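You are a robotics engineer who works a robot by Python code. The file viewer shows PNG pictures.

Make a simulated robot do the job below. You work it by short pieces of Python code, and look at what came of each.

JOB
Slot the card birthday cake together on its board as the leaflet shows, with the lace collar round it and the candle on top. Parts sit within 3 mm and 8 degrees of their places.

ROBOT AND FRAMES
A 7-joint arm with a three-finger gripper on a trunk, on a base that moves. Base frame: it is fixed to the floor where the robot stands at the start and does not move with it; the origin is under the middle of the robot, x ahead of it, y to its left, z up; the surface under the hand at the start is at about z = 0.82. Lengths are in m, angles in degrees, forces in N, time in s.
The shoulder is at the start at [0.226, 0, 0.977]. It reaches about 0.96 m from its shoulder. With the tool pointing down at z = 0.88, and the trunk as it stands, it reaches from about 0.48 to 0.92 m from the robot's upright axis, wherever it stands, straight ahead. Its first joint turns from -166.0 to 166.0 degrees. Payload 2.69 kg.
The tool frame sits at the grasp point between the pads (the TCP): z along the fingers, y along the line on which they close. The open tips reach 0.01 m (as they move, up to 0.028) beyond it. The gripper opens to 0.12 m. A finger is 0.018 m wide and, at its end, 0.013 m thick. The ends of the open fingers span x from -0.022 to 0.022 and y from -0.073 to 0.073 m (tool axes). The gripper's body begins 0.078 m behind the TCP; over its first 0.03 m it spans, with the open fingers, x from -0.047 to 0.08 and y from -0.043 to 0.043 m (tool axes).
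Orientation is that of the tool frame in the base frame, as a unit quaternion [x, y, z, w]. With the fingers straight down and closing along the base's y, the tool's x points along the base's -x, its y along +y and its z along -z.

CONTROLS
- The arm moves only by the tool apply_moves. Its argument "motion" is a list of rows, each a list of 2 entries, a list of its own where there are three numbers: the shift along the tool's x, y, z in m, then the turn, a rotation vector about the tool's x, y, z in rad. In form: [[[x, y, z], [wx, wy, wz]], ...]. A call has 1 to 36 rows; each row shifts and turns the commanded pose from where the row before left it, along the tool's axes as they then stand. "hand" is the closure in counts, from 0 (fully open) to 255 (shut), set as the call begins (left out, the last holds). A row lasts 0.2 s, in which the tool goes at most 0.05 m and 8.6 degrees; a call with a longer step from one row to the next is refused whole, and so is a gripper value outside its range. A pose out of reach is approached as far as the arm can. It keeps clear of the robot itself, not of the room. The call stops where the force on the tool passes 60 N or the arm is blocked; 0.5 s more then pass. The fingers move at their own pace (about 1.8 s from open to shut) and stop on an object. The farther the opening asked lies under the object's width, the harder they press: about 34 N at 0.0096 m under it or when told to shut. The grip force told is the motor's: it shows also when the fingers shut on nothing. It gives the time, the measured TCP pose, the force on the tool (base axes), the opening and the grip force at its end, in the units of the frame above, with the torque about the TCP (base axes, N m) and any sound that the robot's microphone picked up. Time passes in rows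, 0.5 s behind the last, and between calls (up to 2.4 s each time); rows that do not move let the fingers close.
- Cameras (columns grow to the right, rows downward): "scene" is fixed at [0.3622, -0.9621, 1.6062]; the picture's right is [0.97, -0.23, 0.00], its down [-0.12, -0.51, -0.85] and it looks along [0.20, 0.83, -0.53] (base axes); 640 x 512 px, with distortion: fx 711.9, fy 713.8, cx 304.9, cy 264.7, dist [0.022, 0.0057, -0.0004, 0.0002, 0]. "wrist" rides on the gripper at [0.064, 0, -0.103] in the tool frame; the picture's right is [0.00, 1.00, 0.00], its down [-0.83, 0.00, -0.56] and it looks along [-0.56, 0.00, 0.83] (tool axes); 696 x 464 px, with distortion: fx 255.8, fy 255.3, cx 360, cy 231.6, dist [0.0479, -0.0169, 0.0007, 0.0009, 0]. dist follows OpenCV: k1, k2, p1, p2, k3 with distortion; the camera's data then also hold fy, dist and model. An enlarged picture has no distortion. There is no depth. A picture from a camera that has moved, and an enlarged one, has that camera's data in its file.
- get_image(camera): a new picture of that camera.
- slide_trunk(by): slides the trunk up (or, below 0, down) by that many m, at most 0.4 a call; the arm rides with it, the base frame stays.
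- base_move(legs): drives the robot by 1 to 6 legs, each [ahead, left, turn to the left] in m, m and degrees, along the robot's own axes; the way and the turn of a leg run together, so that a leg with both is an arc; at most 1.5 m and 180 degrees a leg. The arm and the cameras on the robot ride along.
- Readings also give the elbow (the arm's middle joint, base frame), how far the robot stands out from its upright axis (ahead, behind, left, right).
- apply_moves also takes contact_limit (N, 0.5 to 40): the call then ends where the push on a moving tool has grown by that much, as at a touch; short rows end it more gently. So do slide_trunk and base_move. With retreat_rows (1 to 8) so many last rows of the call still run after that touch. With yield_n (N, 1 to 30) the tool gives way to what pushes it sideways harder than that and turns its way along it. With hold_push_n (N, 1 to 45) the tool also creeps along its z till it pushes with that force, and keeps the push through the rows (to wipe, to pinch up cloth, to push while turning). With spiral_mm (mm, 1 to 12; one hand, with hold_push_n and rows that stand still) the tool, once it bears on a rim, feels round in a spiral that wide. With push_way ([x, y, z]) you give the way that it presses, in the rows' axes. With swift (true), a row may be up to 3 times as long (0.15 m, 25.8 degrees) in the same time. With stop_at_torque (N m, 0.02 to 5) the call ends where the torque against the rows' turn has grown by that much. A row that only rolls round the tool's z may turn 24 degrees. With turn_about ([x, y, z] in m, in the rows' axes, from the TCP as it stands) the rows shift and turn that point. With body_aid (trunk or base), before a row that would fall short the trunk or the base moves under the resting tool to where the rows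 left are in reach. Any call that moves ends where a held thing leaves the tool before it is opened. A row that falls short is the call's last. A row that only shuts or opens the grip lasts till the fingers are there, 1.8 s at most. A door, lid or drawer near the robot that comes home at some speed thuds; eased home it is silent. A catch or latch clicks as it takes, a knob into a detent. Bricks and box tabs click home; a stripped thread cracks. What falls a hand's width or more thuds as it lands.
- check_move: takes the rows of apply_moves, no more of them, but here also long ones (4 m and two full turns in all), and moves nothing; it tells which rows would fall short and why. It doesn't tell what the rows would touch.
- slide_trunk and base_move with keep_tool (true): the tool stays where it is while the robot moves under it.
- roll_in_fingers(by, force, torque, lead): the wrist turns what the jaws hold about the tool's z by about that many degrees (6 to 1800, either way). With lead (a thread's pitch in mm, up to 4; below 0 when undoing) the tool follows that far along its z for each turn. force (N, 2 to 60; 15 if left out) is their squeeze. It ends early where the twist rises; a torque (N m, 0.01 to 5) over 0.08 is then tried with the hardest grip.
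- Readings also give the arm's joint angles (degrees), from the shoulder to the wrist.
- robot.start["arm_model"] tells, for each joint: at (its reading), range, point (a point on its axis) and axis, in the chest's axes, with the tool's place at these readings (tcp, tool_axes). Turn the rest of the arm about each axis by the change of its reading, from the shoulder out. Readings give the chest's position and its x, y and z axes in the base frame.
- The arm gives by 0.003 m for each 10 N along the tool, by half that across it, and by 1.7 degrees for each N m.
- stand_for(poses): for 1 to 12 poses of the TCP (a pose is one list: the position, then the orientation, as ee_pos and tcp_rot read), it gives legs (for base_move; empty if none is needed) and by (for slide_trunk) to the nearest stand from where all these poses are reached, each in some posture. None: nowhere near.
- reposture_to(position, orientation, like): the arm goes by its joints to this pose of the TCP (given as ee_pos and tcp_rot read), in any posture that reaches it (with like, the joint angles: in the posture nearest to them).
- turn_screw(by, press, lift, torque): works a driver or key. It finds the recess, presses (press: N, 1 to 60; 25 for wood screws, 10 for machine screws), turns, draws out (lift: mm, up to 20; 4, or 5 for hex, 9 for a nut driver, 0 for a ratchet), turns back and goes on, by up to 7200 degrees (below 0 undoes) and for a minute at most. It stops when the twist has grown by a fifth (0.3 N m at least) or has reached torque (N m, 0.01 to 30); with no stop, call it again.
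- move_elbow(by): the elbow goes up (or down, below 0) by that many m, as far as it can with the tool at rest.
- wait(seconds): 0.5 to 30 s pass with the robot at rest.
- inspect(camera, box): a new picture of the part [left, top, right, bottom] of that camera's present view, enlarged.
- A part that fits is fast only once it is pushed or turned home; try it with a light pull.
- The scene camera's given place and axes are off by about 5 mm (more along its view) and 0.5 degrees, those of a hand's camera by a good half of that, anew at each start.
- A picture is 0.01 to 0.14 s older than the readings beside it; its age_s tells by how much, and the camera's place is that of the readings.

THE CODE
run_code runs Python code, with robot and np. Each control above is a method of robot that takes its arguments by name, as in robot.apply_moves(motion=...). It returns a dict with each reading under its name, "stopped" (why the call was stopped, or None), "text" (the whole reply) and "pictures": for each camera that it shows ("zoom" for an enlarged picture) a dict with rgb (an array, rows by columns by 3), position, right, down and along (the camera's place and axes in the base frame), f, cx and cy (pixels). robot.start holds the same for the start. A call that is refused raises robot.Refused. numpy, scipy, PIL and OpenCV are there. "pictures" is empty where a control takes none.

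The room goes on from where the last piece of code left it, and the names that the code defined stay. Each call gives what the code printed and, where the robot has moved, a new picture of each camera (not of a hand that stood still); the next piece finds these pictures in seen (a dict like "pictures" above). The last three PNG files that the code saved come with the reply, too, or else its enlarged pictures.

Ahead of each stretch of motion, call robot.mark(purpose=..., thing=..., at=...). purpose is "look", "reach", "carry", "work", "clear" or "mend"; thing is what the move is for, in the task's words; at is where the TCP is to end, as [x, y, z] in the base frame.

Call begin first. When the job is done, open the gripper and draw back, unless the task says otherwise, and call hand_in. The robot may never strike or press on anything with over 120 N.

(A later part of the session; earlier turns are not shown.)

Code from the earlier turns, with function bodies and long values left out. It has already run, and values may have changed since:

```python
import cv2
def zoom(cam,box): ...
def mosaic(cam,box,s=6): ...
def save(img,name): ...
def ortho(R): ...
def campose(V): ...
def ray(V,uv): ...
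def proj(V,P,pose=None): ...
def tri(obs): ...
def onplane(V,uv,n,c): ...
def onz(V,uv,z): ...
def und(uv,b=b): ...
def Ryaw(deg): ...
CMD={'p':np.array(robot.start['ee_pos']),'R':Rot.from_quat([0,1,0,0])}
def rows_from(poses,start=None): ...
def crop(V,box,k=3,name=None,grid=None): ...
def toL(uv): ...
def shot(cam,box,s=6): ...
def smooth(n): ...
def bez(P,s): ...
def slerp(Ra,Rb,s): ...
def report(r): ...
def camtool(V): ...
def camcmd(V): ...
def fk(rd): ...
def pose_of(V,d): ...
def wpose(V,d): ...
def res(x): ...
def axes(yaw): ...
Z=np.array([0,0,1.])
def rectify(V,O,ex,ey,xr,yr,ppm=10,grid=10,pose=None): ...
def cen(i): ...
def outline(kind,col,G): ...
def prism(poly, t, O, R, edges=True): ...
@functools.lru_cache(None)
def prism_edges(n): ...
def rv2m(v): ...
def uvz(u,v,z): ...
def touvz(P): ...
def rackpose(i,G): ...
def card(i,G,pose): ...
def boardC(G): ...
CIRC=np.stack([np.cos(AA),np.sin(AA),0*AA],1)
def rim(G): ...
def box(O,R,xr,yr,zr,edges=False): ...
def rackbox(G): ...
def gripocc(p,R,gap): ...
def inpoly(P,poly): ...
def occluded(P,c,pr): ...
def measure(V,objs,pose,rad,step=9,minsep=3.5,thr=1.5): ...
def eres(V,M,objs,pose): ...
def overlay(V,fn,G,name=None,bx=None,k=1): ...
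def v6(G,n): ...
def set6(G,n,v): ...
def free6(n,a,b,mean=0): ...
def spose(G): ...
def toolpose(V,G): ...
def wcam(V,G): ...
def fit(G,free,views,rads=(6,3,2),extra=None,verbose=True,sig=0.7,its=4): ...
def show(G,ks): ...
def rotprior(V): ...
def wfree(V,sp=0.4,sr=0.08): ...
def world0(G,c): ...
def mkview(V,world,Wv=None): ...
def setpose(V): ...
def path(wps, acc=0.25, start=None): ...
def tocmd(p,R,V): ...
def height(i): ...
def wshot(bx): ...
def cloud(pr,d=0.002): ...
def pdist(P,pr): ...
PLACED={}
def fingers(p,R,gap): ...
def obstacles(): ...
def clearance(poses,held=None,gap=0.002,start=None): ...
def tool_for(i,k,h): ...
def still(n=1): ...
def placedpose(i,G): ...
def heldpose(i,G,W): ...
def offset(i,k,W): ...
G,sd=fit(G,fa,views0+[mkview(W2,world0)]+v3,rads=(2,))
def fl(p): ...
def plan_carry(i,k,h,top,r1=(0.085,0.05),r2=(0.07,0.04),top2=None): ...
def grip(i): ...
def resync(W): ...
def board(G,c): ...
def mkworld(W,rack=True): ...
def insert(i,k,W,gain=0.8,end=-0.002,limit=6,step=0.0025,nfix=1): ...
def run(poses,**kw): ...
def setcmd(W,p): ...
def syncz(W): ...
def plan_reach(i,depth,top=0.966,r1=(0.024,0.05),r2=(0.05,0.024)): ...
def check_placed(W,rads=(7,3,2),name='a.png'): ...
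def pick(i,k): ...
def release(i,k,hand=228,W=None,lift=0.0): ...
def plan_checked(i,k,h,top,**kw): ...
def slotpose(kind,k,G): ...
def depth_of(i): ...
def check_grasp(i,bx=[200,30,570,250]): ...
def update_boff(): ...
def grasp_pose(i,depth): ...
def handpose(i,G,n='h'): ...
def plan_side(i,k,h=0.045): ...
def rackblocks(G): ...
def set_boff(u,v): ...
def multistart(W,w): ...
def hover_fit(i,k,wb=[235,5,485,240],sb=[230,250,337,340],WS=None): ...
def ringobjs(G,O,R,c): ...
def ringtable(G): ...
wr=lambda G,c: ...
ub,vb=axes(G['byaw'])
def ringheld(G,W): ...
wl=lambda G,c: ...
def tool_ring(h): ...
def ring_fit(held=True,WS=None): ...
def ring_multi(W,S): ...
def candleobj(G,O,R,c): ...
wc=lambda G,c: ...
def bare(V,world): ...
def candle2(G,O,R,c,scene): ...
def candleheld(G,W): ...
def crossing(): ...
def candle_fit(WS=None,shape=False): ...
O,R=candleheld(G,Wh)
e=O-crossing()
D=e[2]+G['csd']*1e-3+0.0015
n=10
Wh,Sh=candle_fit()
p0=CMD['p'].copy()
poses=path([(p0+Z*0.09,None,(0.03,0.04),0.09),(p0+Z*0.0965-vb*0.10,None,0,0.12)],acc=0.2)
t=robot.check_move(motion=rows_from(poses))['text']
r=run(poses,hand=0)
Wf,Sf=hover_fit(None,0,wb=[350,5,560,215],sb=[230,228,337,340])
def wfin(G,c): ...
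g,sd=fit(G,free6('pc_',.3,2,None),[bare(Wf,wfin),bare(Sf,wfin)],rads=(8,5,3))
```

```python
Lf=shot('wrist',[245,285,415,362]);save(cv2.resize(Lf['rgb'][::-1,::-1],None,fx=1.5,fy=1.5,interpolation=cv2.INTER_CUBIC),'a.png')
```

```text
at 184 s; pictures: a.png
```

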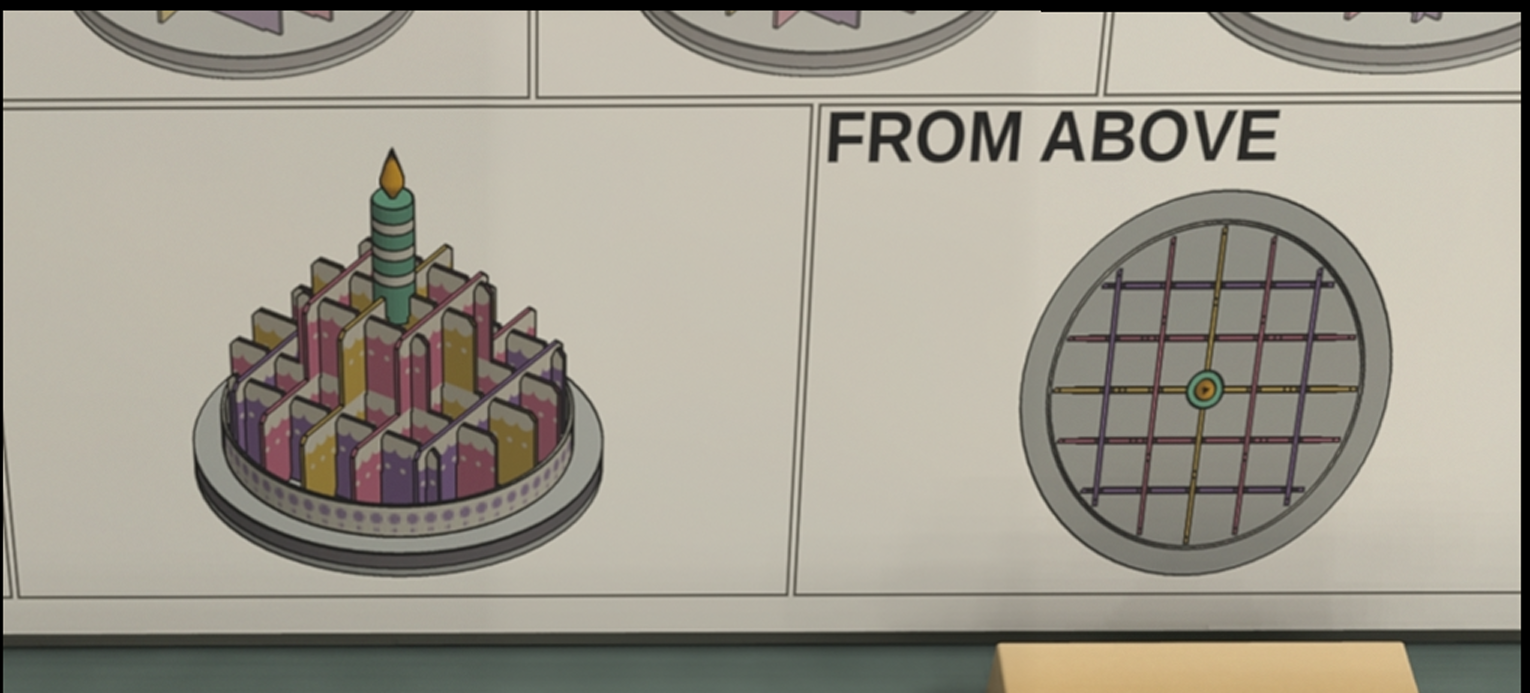

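Request:
hand_in()

```text
Handed in.
```

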